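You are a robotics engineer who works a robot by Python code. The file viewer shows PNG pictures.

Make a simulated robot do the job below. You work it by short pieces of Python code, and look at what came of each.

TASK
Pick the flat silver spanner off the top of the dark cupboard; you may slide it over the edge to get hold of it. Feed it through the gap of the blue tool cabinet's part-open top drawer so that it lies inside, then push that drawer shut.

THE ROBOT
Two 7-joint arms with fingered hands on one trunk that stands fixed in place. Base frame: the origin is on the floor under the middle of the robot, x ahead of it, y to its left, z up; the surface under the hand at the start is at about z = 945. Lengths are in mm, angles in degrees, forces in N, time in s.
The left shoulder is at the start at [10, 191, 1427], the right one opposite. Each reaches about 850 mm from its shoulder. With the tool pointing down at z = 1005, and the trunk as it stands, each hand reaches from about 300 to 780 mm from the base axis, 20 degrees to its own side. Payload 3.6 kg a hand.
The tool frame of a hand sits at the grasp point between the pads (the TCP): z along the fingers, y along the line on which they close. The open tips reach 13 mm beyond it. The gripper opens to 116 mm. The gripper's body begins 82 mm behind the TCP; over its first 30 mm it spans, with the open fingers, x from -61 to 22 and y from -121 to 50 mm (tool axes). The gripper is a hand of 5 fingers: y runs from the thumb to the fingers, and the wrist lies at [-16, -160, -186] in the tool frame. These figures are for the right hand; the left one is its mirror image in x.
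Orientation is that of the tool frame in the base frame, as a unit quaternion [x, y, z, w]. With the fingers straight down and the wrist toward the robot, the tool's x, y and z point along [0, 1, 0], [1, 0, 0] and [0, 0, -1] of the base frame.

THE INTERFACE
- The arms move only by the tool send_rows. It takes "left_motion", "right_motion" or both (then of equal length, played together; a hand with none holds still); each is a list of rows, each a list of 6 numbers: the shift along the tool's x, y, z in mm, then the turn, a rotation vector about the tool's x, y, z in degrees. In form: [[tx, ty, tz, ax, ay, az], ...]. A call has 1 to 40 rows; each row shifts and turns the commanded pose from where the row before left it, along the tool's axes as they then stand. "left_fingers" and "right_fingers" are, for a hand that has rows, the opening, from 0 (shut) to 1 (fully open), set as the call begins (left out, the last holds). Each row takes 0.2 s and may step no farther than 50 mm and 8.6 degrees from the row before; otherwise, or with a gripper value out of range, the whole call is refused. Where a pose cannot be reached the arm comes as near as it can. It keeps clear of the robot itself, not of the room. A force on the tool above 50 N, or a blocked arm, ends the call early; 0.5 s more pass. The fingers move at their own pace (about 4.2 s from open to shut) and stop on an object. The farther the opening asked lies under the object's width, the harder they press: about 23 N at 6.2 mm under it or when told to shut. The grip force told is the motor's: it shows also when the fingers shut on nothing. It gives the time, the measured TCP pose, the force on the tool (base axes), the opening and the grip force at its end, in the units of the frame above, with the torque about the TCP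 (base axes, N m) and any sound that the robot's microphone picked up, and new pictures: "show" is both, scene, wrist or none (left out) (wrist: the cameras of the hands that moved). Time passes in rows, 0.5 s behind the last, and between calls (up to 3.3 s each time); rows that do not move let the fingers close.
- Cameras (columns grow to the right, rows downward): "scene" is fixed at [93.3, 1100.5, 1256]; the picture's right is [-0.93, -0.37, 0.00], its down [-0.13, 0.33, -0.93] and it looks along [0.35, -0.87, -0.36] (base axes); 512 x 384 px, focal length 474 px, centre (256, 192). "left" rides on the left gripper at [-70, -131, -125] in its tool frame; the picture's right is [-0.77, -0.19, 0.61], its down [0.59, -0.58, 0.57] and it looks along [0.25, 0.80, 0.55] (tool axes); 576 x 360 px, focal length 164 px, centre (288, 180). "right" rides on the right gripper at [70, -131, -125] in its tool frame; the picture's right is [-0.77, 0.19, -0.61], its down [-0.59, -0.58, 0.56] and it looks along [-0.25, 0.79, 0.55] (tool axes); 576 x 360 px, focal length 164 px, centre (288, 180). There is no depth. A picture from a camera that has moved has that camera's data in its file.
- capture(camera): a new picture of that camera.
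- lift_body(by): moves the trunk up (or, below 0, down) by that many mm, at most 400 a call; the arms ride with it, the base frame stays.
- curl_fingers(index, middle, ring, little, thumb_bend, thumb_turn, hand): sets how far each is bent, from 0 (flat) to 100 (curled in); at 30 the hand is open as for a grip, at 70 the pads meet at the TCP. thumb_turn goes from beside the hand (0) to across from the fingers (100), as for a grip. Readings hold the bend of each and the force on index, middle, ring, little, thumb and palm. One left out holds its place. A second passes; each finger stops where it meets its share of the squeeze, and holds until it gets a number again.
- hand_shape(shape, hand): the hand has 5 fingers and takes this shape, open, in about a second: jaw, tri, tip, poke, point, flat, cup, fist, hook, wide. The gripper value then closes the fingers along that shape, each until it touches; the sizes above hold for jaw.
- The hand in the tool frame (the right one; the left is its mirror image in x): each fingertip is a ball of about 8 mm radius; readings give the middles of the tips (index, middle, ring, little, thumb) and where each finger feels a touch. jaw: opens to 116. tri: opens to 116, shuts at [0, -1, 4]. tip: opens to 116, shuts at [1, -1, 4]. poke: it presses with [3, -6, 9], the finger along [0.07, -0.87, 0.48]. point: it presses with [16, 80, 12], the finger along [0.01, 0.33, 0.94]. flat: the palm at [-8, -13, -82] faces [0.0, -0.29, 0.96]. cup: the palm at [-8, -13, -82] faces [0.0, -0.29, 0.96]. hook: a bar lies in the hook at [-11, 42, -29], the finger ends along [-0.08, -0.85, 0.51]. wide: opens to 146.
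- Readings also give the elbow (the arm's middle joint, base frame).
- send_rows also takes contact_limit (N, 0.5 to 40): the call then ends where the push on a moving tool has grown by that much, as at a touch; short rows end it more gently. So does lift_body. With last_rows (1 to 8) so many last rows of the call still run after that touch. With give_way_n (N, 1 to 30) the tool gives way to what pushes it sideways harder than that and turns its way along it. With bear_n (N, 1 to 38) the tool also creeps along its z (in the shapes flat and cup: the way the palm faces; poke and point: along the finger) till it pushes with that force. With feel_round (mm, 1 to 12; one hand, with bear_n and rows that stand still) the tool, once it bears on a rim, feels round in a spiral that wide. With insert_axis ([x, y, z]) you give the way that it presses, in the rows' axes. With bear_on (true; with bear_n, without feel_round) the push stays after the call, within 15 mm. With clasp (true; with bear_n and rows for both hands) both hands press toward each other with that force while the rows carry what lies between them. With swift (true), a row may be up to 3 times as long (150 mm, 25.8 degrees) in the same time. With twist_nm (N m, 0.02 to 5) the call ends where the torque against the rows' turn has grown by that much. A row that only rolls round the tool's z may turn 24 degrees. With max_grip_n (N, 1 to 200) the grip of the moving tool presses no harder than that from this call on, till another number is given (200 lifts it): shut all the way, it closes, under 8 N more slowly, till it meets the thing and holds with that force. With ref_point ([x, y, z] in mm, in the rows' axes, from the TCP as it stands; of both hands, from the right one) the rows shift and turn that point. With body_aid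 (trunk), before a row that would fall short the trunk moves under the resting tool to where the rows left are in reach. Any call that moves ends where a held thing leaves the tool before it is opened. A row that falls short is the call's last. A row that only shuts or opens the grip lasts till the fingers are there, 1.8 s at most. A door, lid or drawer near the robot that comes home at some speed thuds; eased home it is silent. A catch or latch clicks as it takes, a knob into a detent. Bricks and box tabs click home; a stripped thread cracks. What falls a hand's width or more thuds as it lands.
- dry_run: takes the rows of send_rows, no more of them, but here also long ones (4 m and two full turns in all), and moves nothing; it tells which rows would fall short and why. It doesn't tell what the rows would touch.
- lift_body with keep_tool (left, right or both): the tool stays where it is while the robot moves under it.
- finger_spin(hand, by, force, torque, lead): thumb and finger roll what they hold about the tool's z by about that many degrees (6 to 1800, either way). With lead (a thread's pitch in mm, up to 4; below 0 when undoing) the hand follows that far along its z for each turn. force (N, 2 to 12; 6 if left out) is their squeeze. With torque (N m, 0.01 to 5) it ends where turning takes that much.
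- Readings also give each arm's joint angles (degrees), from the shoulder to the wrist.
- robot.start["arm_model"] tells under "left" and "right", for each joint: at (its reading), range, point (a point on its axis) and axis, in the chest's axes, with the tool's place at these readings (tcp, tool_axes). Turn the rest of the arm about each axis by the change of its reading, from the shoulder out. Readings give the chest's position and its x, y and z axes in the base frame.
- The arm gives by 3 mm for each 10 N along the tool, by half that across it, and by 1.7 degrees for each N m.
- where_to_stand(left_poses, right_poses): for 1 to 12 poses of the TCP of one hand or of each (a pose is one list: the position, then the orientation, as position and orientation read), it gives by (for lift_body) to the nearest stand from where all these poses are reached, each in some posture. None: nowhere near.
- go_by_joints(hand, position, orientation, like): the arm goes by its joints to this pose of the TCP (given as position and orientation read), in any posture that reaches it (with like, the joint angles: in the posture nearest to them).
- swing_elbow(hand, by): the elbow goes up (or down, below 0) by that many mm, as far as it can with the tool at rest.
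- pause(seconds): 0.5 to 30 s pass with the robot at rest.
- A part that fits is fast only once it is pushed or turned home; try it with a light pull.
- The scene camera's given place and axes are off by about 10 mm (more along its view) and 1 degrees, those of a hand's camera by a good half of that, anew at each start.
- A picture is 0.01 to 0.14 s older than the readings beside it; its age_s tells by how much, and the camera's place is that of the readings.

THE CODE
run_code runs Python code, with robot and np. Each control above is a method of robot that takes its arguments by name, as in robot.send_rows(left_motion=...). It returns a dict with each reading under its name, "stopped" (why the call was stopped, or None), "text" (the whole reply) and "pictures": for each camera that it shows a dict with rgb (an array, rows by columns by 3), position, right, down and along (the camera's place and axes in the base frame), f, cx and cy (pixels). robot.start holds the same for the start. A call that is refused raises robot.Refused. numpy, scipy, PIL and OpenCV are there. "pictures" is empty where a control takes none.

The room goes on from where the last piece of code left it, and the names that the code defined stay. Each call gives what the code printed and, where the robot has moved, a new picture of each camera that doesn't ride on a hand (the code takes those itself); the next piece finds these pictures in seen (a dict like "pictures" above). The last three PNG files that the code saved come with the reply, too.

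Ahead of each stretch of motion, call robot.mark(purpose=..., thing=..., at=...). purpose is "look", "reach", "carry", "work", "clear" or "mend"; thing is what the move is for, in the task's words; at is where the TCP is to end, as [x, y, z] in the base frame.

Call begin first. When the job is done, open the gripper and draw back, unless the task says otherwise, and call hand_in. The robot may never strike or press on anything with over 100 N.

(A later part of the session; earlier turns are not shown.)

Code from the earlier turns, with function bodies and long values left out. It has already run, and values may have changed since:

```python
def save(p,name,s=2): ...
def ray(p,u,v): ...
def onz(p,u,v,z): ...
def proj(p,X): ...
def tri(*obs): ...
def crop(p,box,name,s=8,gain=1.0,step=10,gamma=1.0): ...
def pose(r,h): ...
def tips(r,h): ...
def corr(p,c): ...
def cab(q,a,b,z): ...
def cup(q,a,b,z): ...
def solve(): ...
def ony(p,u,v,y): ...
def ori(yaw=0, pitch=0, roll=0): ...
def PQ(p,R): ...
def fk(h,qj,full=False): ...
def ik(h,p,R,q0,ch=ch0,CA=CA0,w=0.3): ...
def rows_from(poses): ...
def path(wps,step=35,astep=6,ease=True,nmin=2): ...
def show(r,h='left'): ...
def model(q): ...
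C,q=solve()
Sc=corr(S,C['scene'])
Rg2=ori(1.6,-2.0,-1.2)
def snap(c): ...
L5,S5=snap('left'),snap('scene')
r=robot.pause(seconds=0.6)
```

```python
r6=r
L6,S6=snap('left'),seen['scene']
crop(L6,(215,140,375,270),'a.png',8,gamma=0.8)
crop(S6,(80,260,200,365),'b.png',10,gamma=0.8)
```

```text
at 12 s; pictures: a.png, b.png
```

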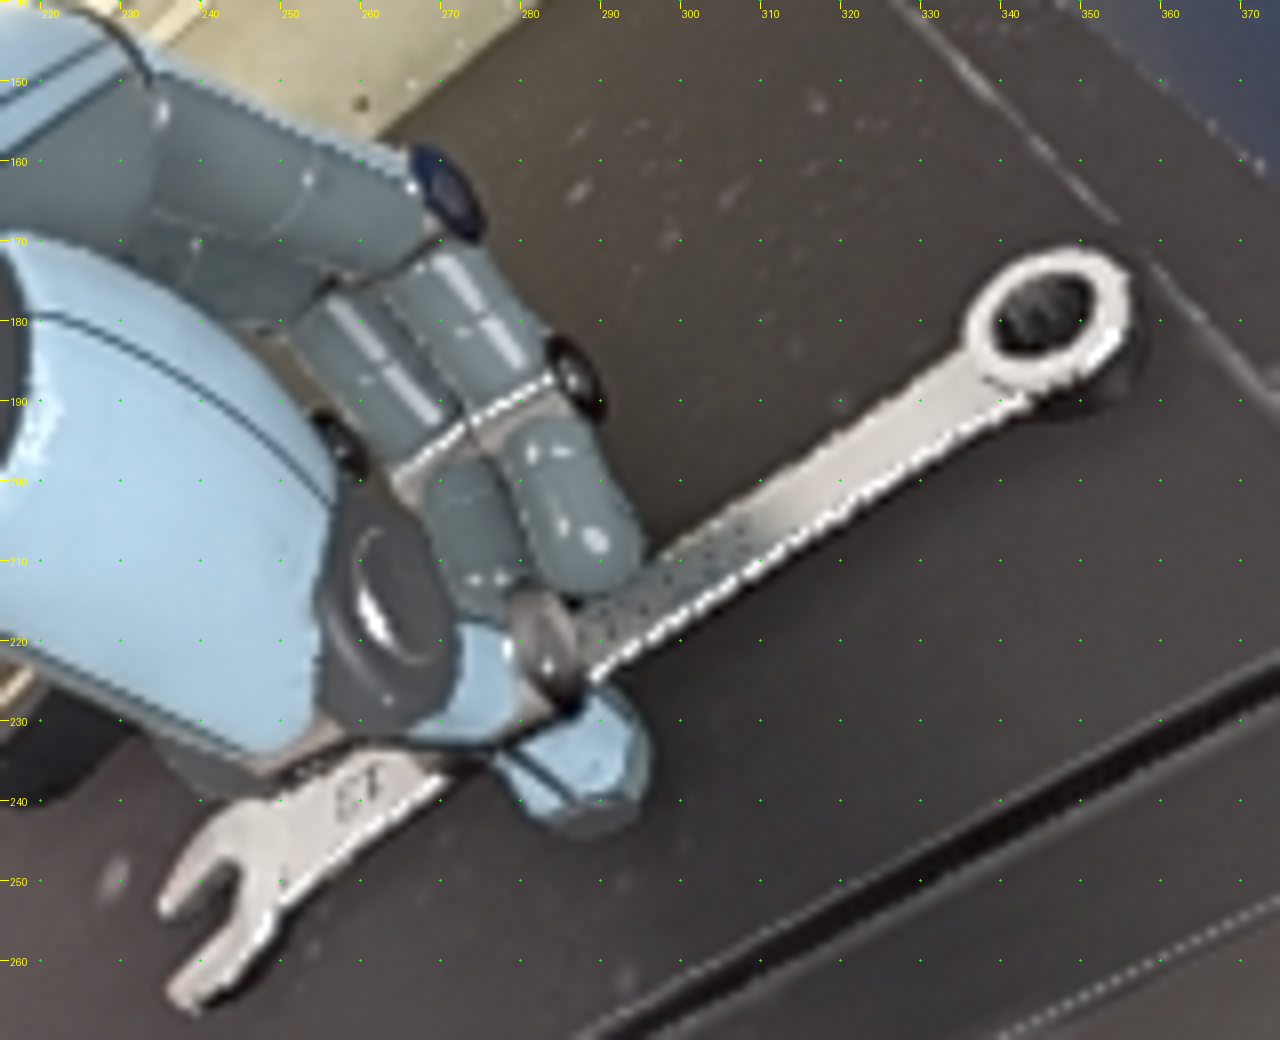

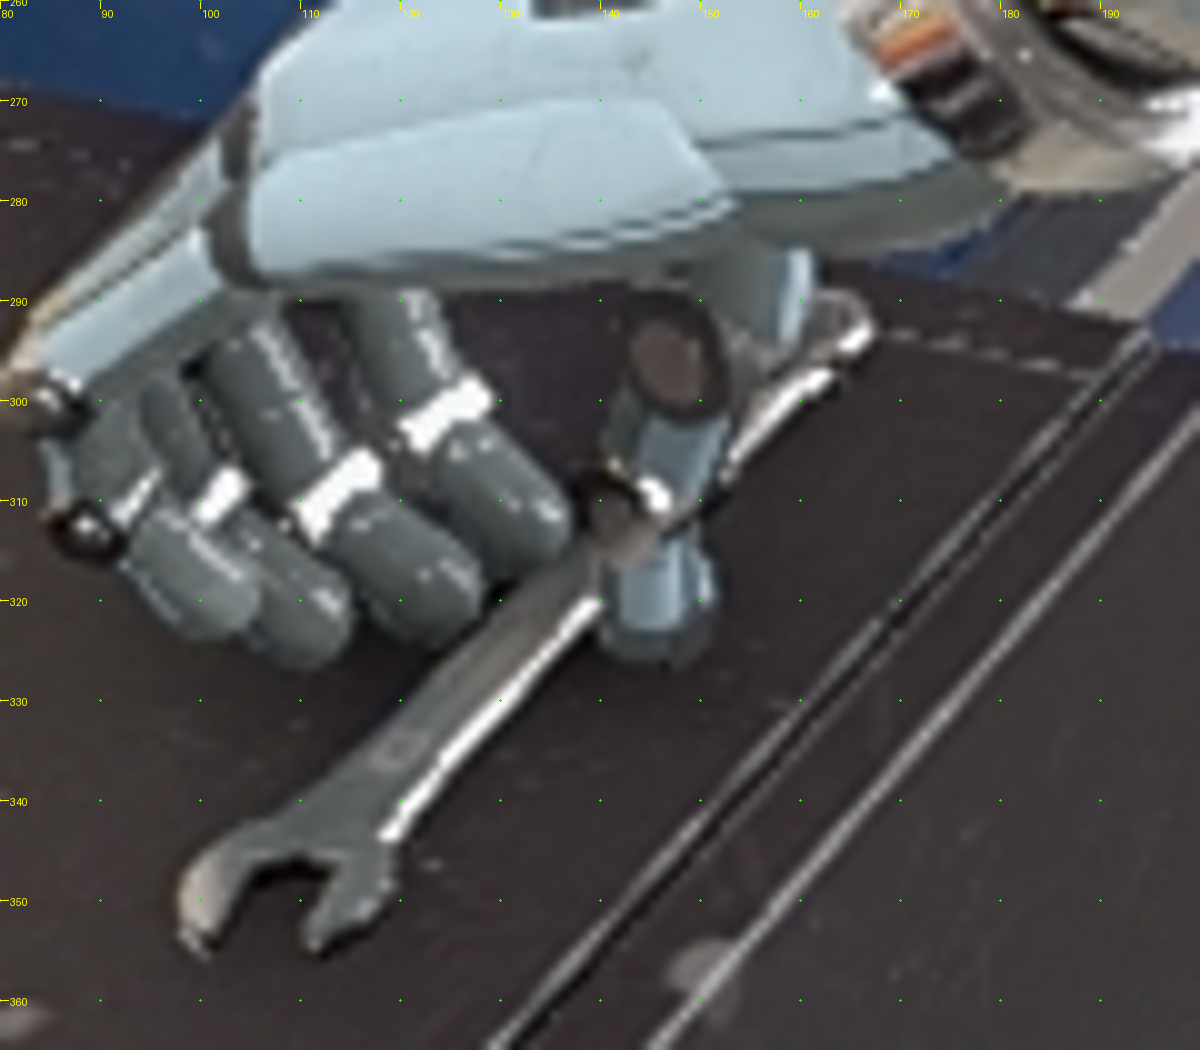

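```python
cmd=(np.array([493.2,579.0,811.2]),Rg2)
nxt=(np.array([492.2,579.0,813.2]),ori(1.6,-1.0,-0.5))
rows=rows_from(path([cmd,nxt],ease=False,nmin=2))+[[0]*6]*3
r=robot.send_rows(left_motion=rows,show='both'); show(r); cmd=nxt; print(tips(r,'left'))
def look(r):
    crop(r['pictures']['left'],(215,140,375,270),'a.png',8,gamma=0.8)
    c=proj(Sc,pose(r,'left')[0]).astype(int); crop(r['pictures']['scene'],(max(0,c[0]-60),c[1]-60,c[0]+60,min(384,c[1]+50)),'b.png',10,gamma=0.8)
look(r)
```

```text
stopped None t 13.5
  position [494.4, 577.6, 814.6]
  orientation [0.696, 0.718, 0.003, 0.01]
  force [-0.7, 0.2, 0.7]
  torque [0.02, 0.03, -0.03]
  gripper_width 17.0
  grasp_force 0.7
  bend [70.0, 66.0, 60.0, 60.0, 65.0, 100.0]
  finger forces [0.0, 0.0, 0.0, 0.0, 1.3, 0.0]
  fingertips [[-9.3, 8.3, 3.6], [7.8, 13.2, 6.8], [26.2, 23.1, -0.3], [43.9, 25.3, -16.1], [0.6, -22.0, 5.0]]
  joint angles [4.0, 55.5, 13.4, 68.6, 78.6, -43.5, -33.2]
  elbow [78.5, 453.9, 1031.1]
  euler(yaw,roll,pitch) [ 1.8 -0.6 -1. ]
  left_mean force [0.01, 0.1, 1.43]
  left_touch [None, None, None, None, [-2.9, -27.3, 14.8]]
  left joints allow a turn about the tool's z of [20.0, 0.0]
  trunk travel left (down, up) [-395.0, 368.0]
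  chest position [24.4, 0.1, 1201.5]
  chest axes [[0.9966, -0.0002, -0.0826], [0.0002, 1.0, -0.0002], [0.0826, 0.0002, 0.9966]]
[[503.  568.5 811.2]
 [507.5 585.7 808. ]
 [516.7 604.5 815.1]
 [518.  622.4 830.7]
 [472.5 577.5 809.2]]
at 14 s; pictures: scene, a.png, b.png
```

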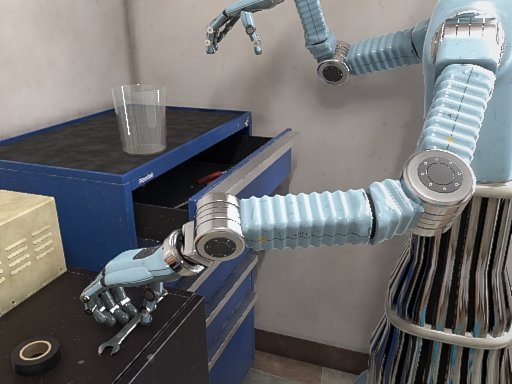

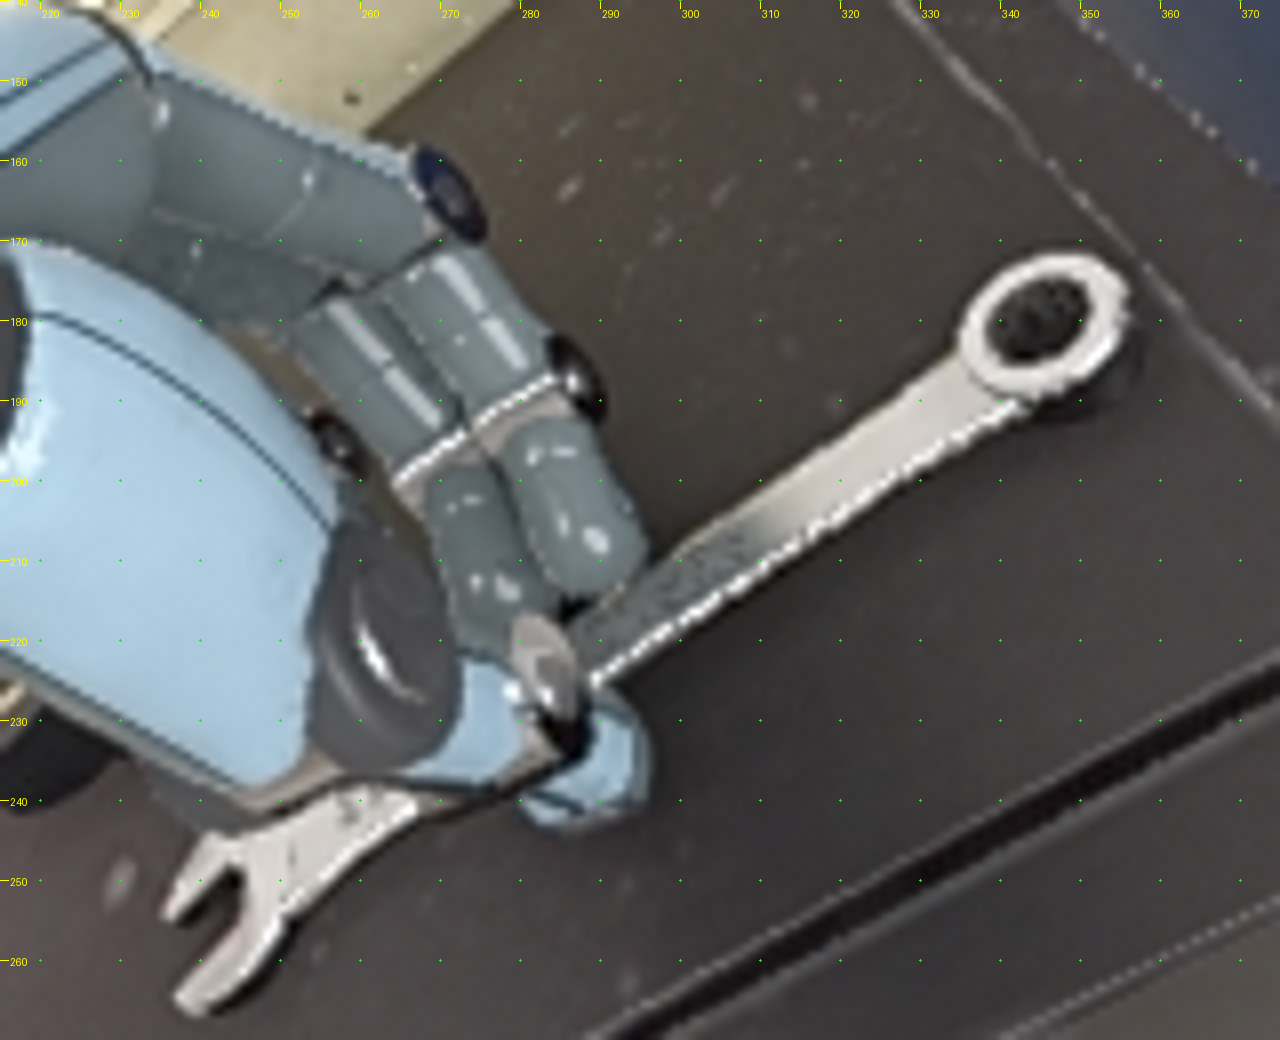

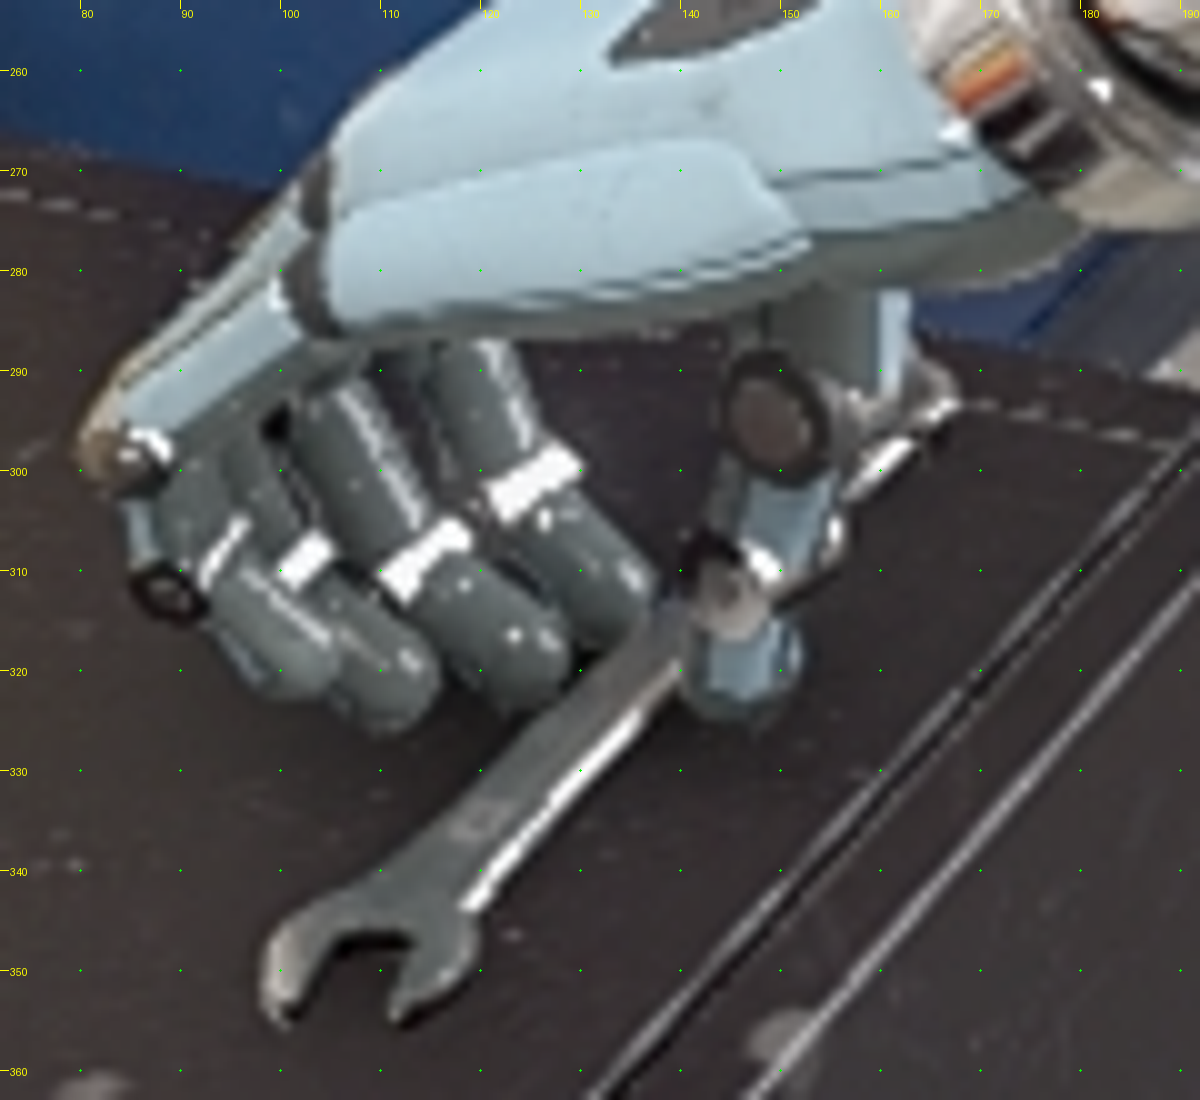

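```python
Lx=corr(r['pictures']['left'],C['left'])
for n,uv in {'far1':(300,207.5),'far2':(325,190.7),'near1':(295,221.8),'near2':(325,201.6),'near0':(260,247)}.items(): print(n,onz(Lx,*uv,q['uH']+5))
robot.mark(purpose='mend',thing='flat silver spanner',at=[490.5,578,812])
nxt=(np.array([490.3,579.0,812.8]),ori(1.2,-1.5,-1.0))
rows=rows_from(path([cmd,nxt],ease=False,nmin=3))+[[0]*6]*2
r=robot.send_rows(left_motion=rows,left_fingers=0.17,show='both'); show(r); cmd=nxt; print(tips(r,'left')); look(r)
```

```text
far1 [498.7 558.2 804.3]
far2 [498.8 523.6 804.3]
near1 [484.6 569.  804.3]
near2 [485.7 528.9 804.3]
near0 [481.2 622.  804.3]
stopped None t 15.0
  position [491.9, 578.5, 813.9]
  orientation [0.699, 0.715, 0.006, 0.016]
  force [0.9, -0.7, 1.4]
  torque [-0.01, 0.01, -0.01]
  gripper_width 17.1
  grasp_force 0.0
  bend [64.0, 63.0, 63.0, 63.0, 65.0, 100.0]
  finger forces [0.1, 0.1, 0.0, 0.1, 1.3, 0.0]
  fingertips [[-7.7, 17.1, 3.9], [10.4, 16.9, 3.7], [26.5, 18.0, -0.1], [45.1, 21.8, -16.1], [0.5, -18.5, 3.0]]
  joint angles [3.6, 55.1, 14.2, 68.2, 80.2, -43.5, -35.3]
  elbow [75.0, 450.5, 1026.2]
  euler(yaw,roll,pitch) [ 1.3 -0.8 -1.8]
  left_mean force [0.4, 0.22, 0.69]
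  left_touch [None, None, None, None, [-3.8, -22.9, 14.2]]
  left joints allow a turn about the tool's z of [20.0, 0.0]
  trunk travel left (down, up) [-395.0, 368.0]
  chest position [24.5, 0.1, 1201.5]
  chest axes [[0.9966, -0.0001, -0.0827], [0.0, 1.0, -0.0002], [0.0827, 0.0002, 0.9966]]
[[509.3 571.1 810.6]
 [508.7 589.2 810.6]
 [509.3 605.4 814.2]
 [512.2 624.3 830. ]
 [473.5 578.5 810.3]]
at 15 s; pictures: scene, a.png, b.png
```

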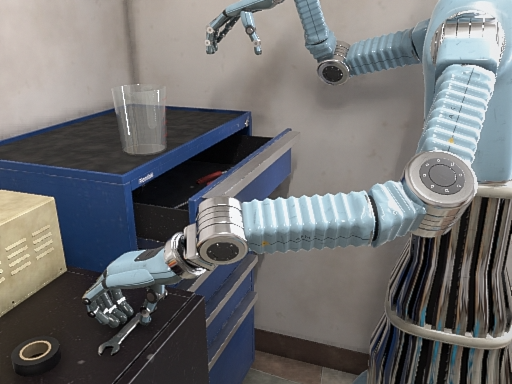

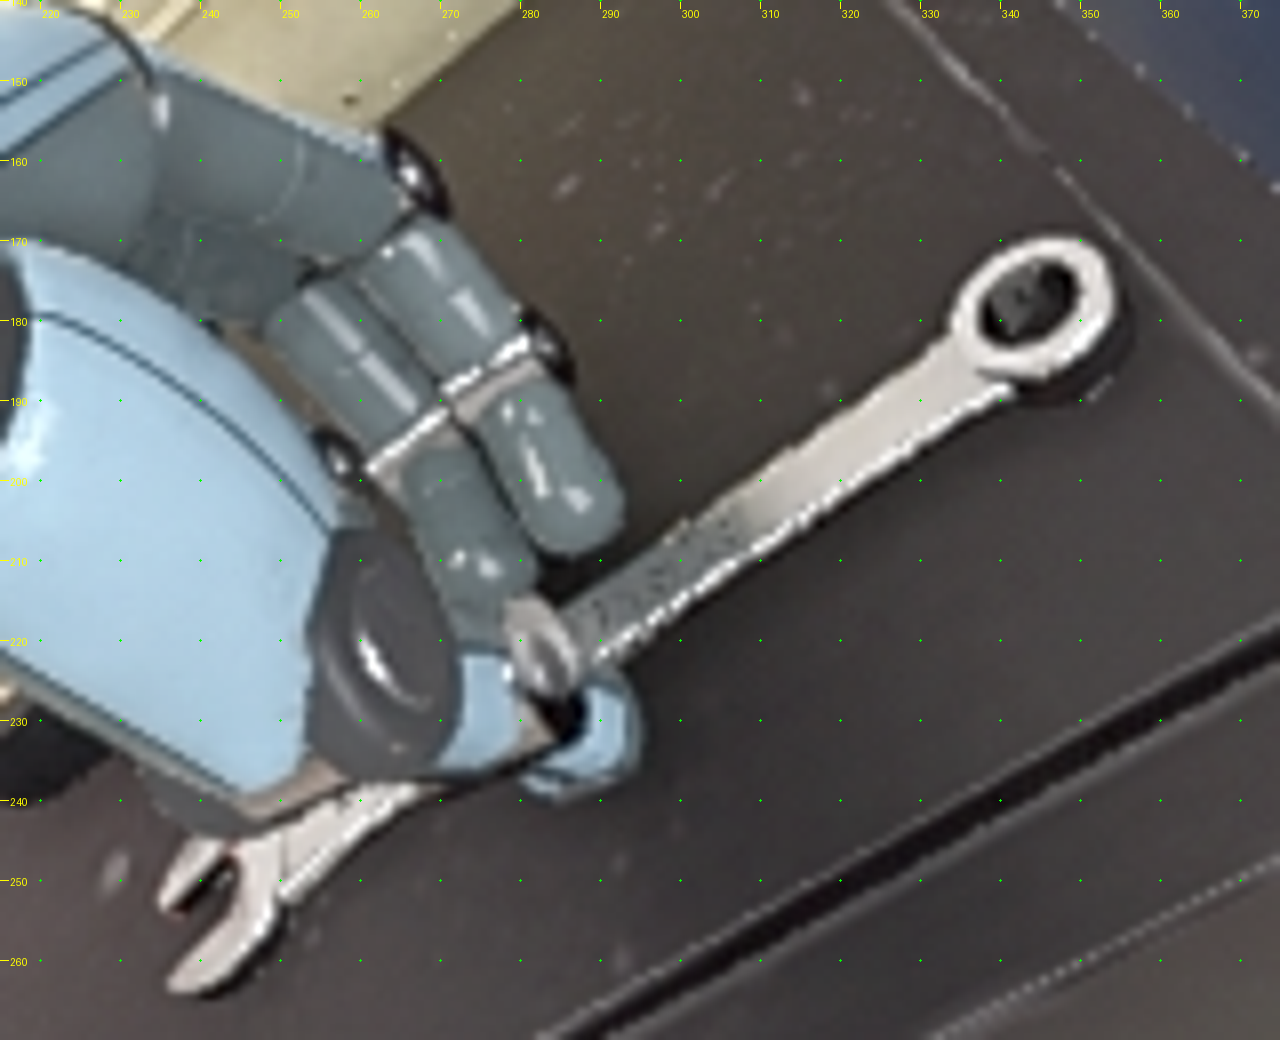

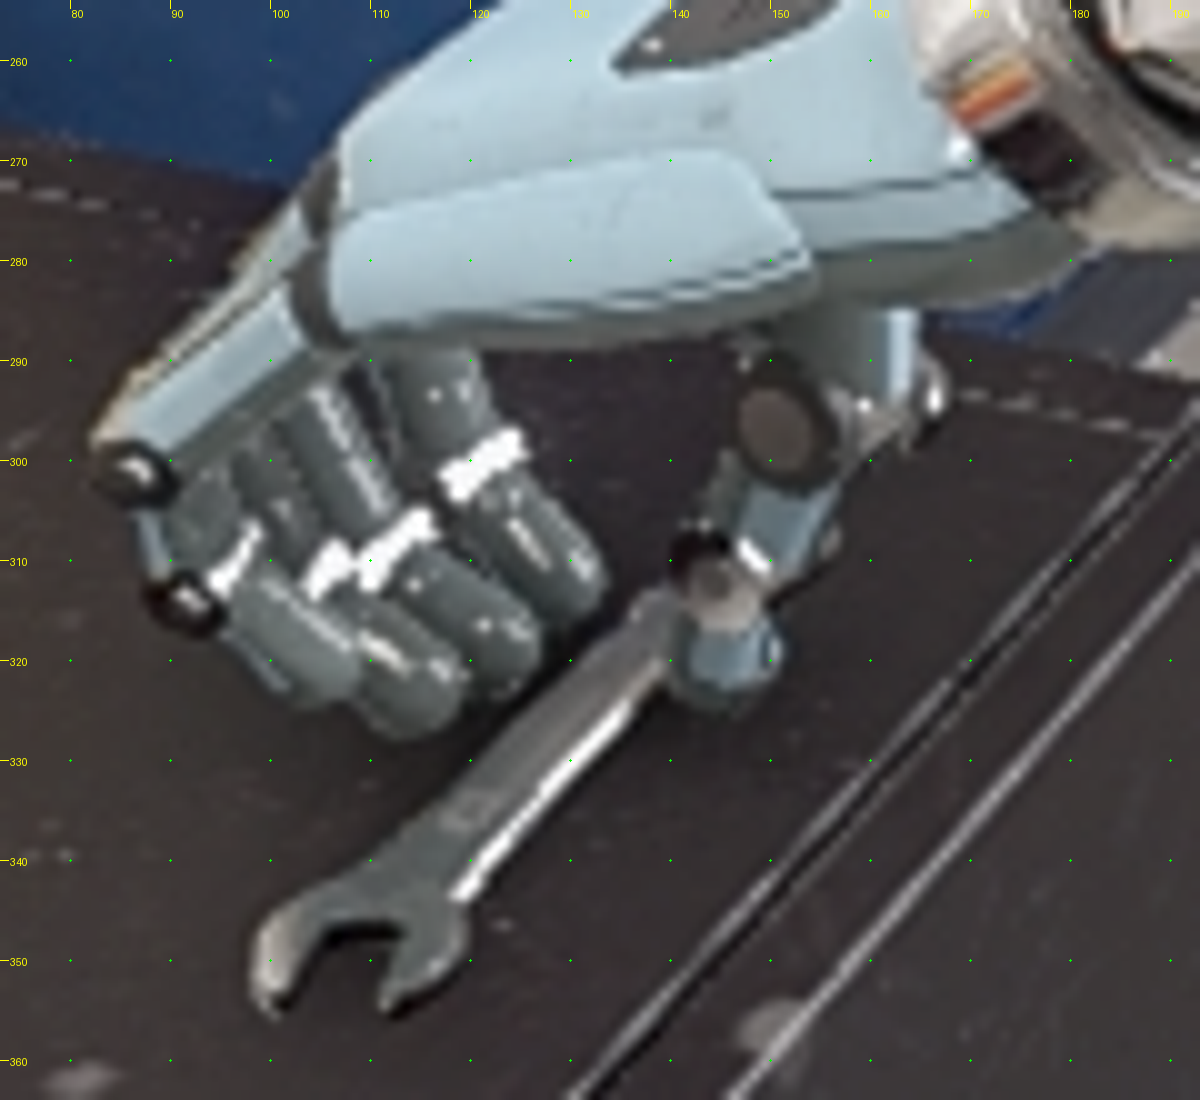

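```python
r=robot.curl_fingers(hand='left',index=60,middle=60,ring=57); show(r); print(tips(r,'left'))
def look2(r):
    r=dict(r); r['pictures']={'left':snap('left'),'scene':snap('scene')}; look(r); return r
r=look2(r)
```

```text
stopped None t 16.1
  position [490.9, 578.2, 813.2]
  orientation [0.699, 0.715, 0.005, 0.016]
  force [0.3, 0.5, -0.7]
  torque [-0.04, -0.03, 0.0]
  gripper_width 27.2
  grasp_force 0.1
  bend [60.0, 60.0, 56.0, 63.0, 59.0, 100.0]
  finger forces [0.0, 0.1, 0.0, 0.0, 0.0, 0.0]
  fingertips [[-7.9, 22.3, 4.9], [10.0, 22.0, 3.8], [27.0, 28.7, 0.2], [45.1, 21.8, -16.1], [-0.7, -20.6, 4.0]]
  joint angles [3.6, 55.0, 14.1, 68.1, 80.2, -43.5, -35.4]
  elbow [75.0, 450.5, 1026.2]
  euler(yaw,roll,pitch) [ 1.3 -0.9 -1.7]
  left_mean force [0.25, 0.01, 1.04]
  trunk travel left (down, up) [-395.0, 368.0]
  chest position [24.5, 0.2, 1201.5]
  chest axes [[0.9966, 0.0, -0.0827], [-0.0001, 1.0, -0.0003], [0.0827, 0.0003, 0.9966]]
[[513.5 570.7 809.1]
 [512.8 588.6 809.9]
 [519.  605.8 813.4]
 [511.2 624.  829.2]
 [470.4 577.  808.6]]
at 16 s; pictures: scene, a.png, b.png
```

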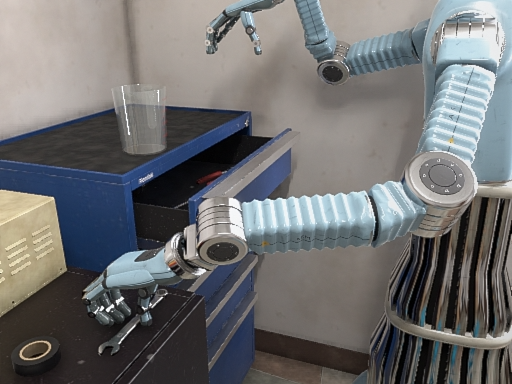

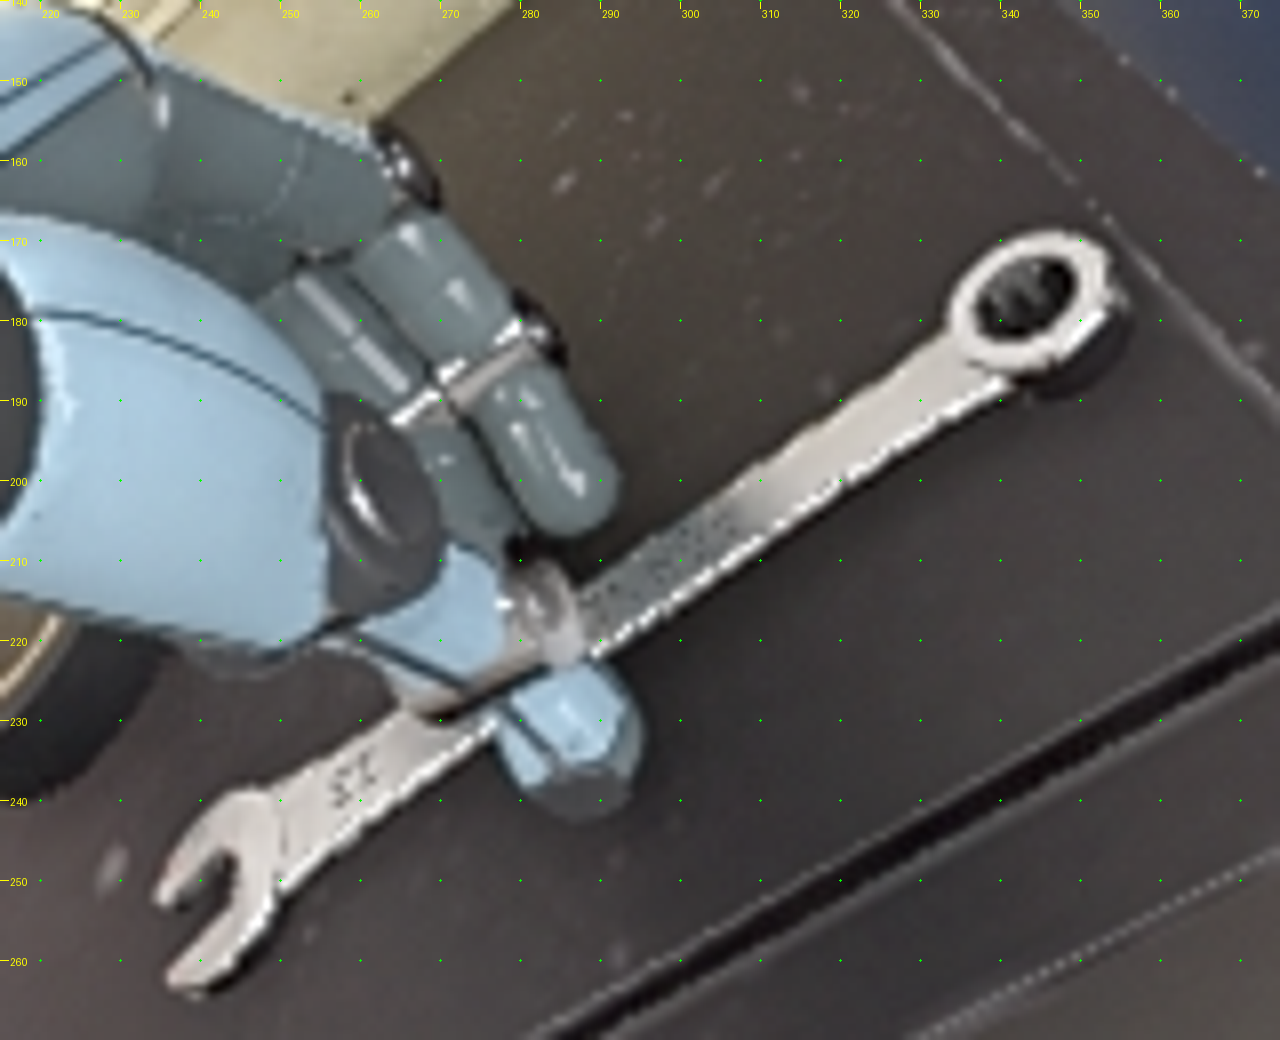

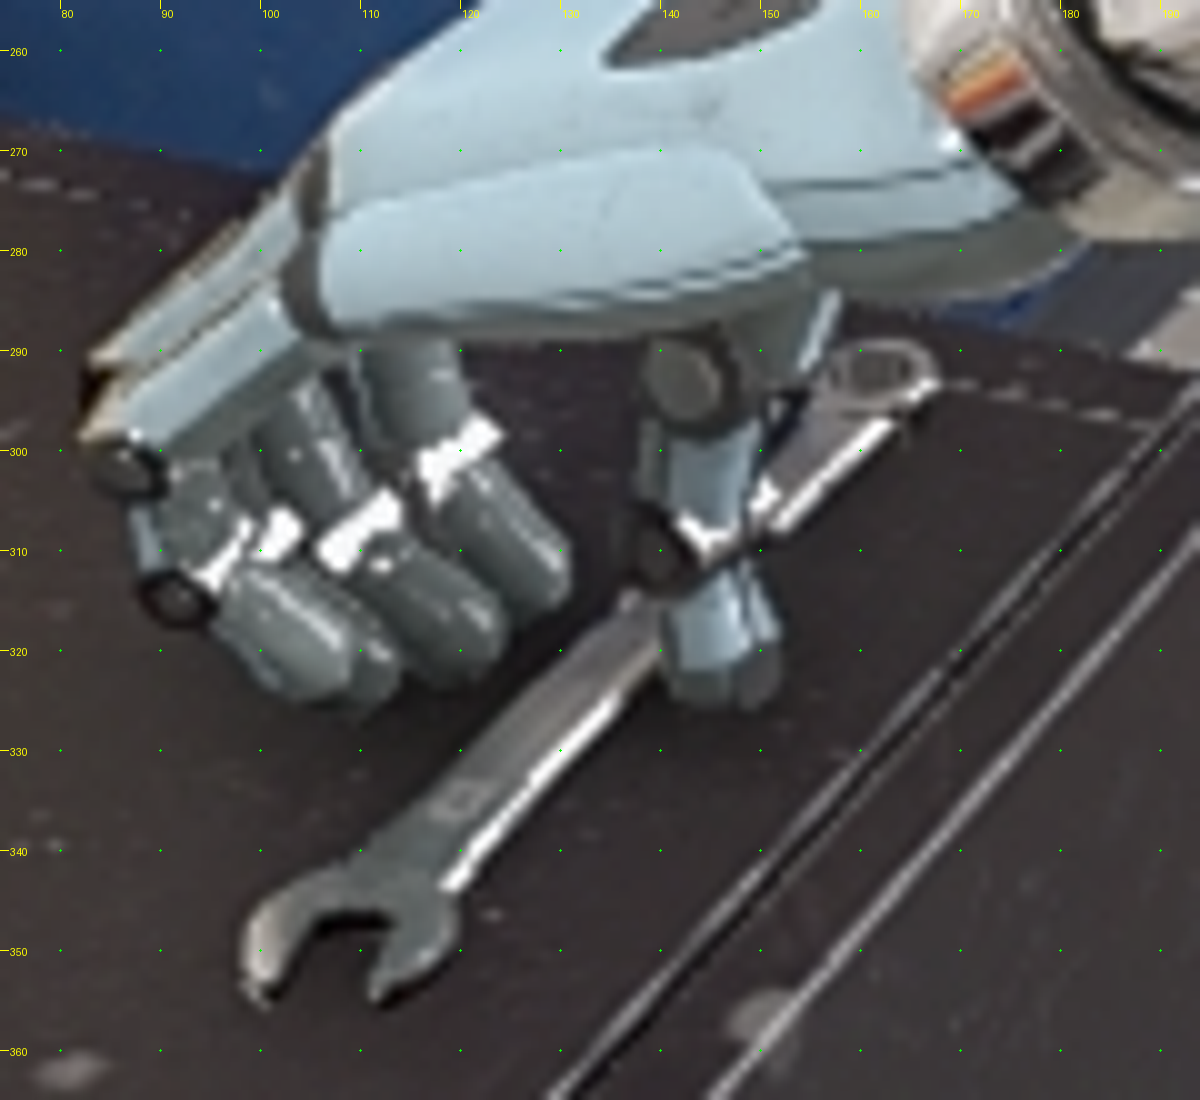

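```python
robot.mark(purpose='reach',thing='flat silver spanner',at=[490.5,578,811])
nxt=(np.array([490.3,579.0,810.8]),ori(1.2,-1.0,-1.2))
rows=[[0]*6]*2+rows_from(path([cmd,nxt],ease=False,nmin=2))
r=robot.send_rows(left_motion=rows,left_fingers=0.135,show='both'); show(r); cmd=nxt; print(tips(r,'left')); look(r)
```

```text
stopped None t 17.8
  position [490.7, 579.0, 812.8]
  orientation [0.699, 0.715, 0.001, 0.014]
  force [-0.8, 0.0, 4.8]
  torque [-0.03, 0.14, -0.01]
  gripper_width 15.8
  grasp_force 0.0
  bend [64.0, 65.0, 64.0, 64.0, 65.0, 100.0]
  finger forces [0.0, 0.1, 0.0, 0.0, 4.5, 0.0]
  fingertips [[-7.4, 16.0, 3.8], [9.8, 16.5, 4.1], [27.7, 17.1, 0.1], [44.0, 20.2, -15.7], [-0.2, -16.7, 2.5]]
  joint angles [3.8, 55.3, 13.9, 67.8, 80.1, -43.9, -35.2]
  elbow [76.9, 453.9, 1029.5]
  euler(yaw,roll,pitch) [ 1.3 -1.1 -1.2]
  left_touch [None, None, None, None, [-4.6, -20.7, 12.9]]
  left joints allow a turn about the tool's z of [20.0, 0.0]
  trunk travel left (down, up) [-395.0, 368.0]
  chest position [24.0, -0.0, 1201.6]
  chest axes [[0.9966, 0.0002, -0.0822], [-0.0002, 1.0, -0.0001], [0.0822, 0.0001, 0.9966]]
[[506.9 571.9 809.5]
 [507.1 589.1 808.9]
 [507.2 607.1 812.5]
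 [509.6 623.7 828.1]
 [474.1 578.4 810. ]]
at 18 s; pictures: scene, a.png, b.png
```

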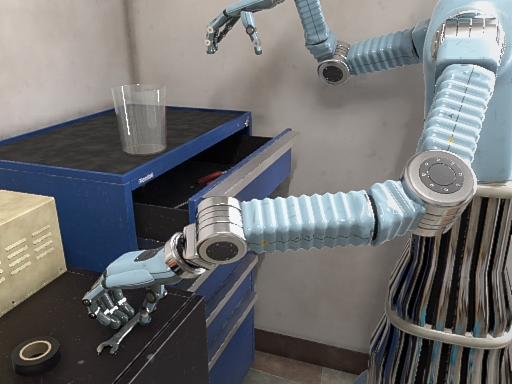

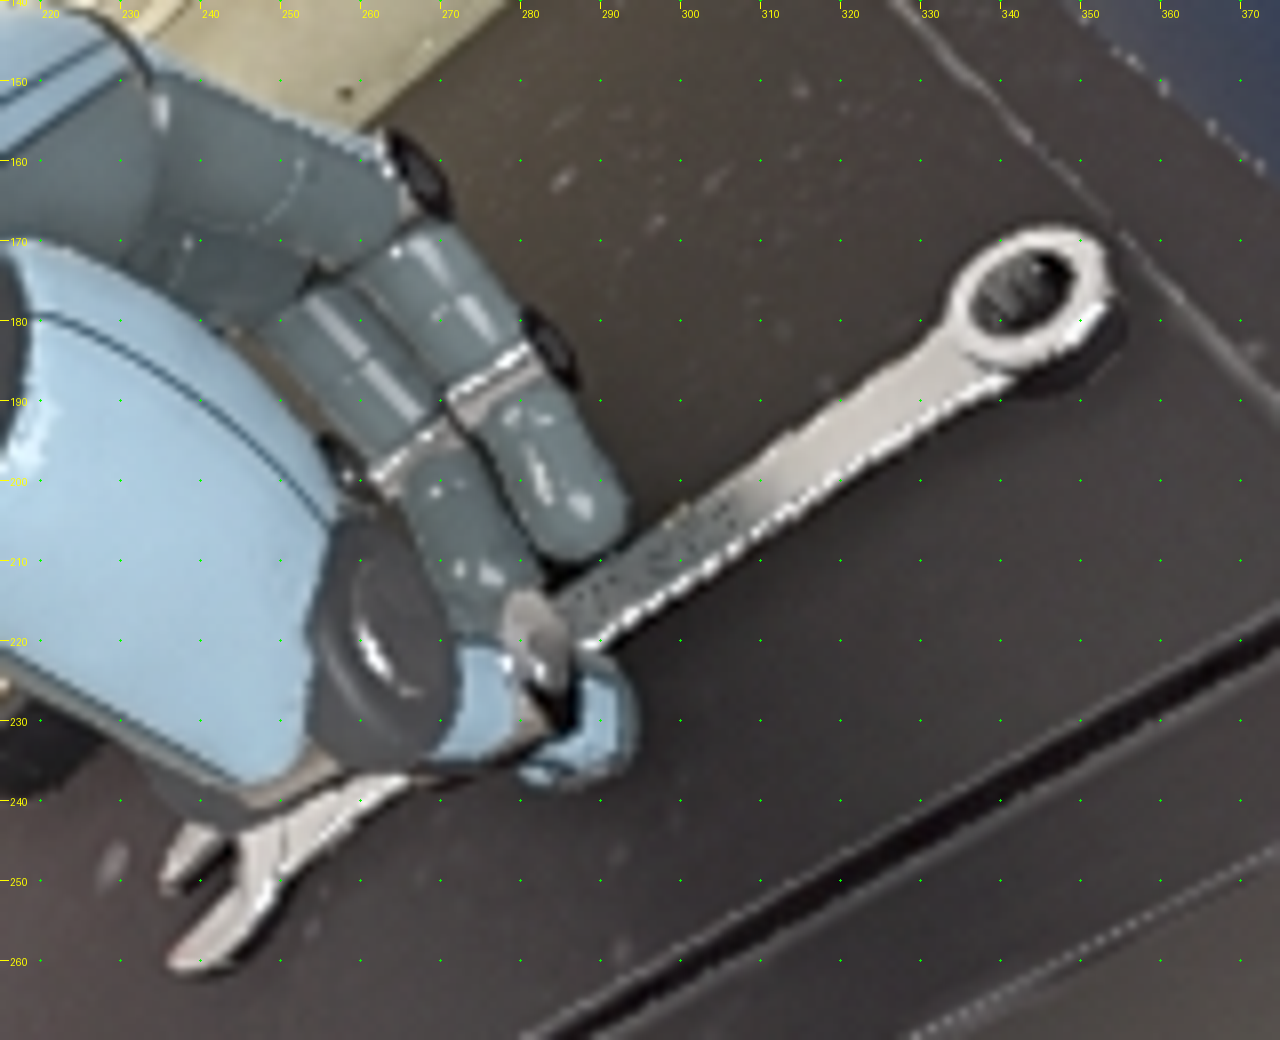

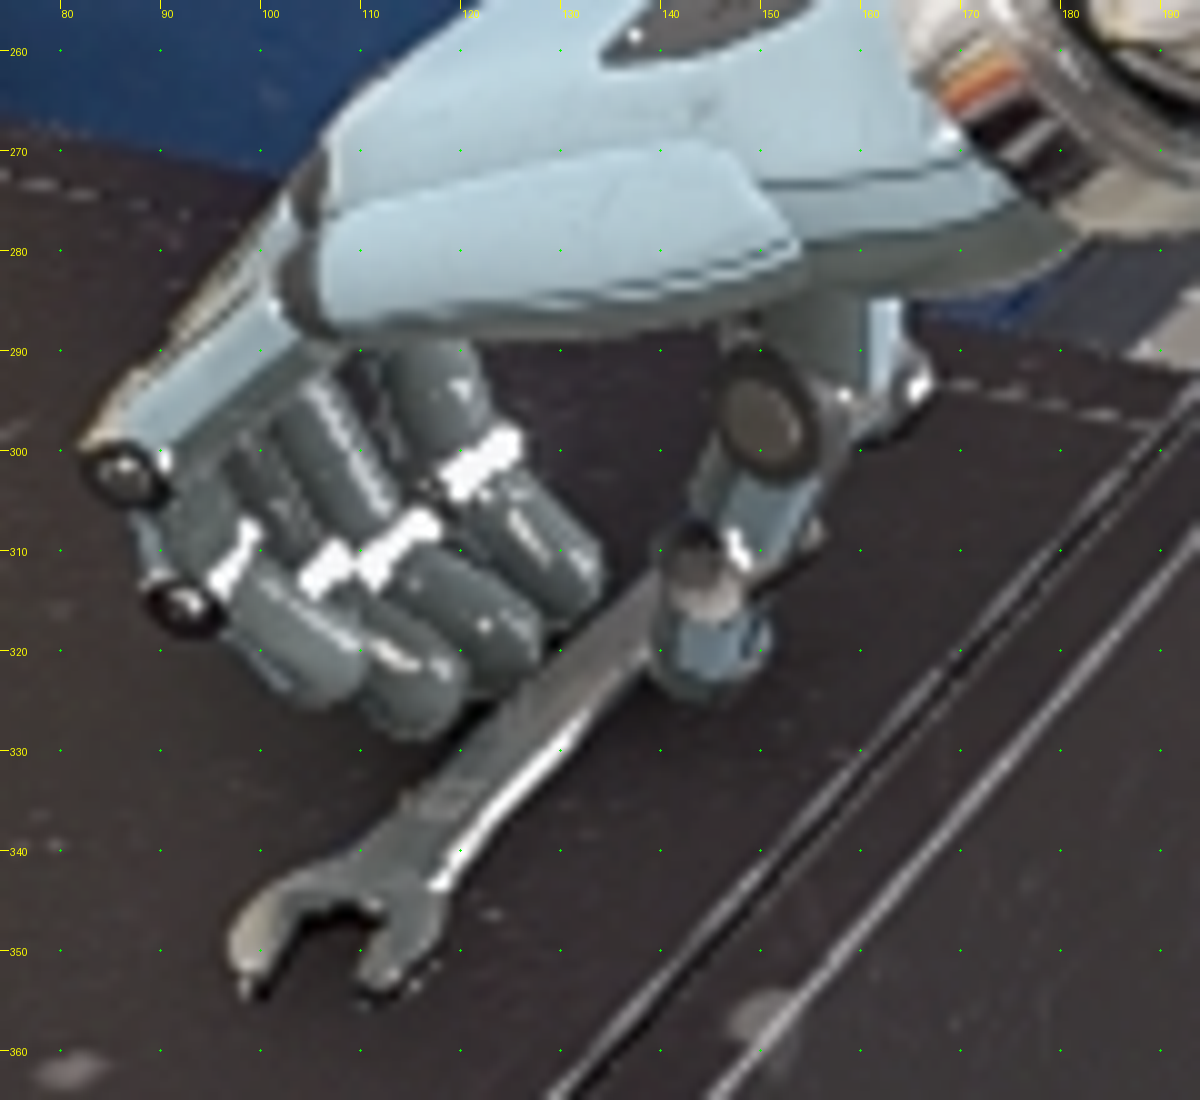

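```python
nxt=(np.array([490.3,579.0,811.6]),ori(1.2,2.0,-0.8))
rows=rows_from(path([cmd,nxt],ease=False,nmin=1))+[[0]*6]*5
r=robot.send_rows(left_motion=rows,left_fingers=0.0,max_grip_n=12,show='both'); show(r); cmd=nxt; print(tips(r,'left')); look(r)
```

```text
stopped None t 19.4
  position [492.2, 577.8, 815.7]
  orientation [0.699, 0.715, -0.015, -0.009]
  force [0.8, 0.6, 4.3]
  torque [0.01, 0.04, -0.02]
  gripper_width 5.9
  grasp_force 5.2
  bend [70.0, 70.0, 70.0, 72.0, 64.0, 100.0]
  finger forces [1.9, 2.7, 0.0, 0.1, 4.5, 0.0]
  fingertips [[-9.1, 7.7, 4.5], [9.0, 8.2, 4.3], [26.9, 7.4, 0.3], [44.3, 4.8, -16.3], [-0.2, -12.4, 3.5]]
  joint angles [5.5, 56.9, 11.7, 67.4, 77.8, -45.9, -31.7]
  elbow [85.7, 456.5, 1034.6]
  euler(yaw,roll,pitch) [ 1.3 -0.5  2. ]
  left_mean force [0.32, 0.24, 3.37]
  left_touch [[-9.1, 2.8, 9.3], [8.9, 3.3, 9.7], None, None, [-0.2, -10.0, 10.0]]
  left joints allow a turn about the tool's z of [20.0, 0.0]
  trunk travel left (down, up) [-395.0, 368.0]
  chest position [24.3, -0.1, 1201.5]
  chest axes [[0.9966, -0.0002, -0.0825], [0.0002, 1.0, 0.0], [0.0825, 0.0, 0.9966]]
[[499.9 568.8 811. ]
 [500.  586.9 811.1]
 [499.  604.9 814.9]
 [496.5 622.3 831.5]
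 [479.7 577.3 812.6]]
at 19 s; pictures: scene, a.png, b.png
```

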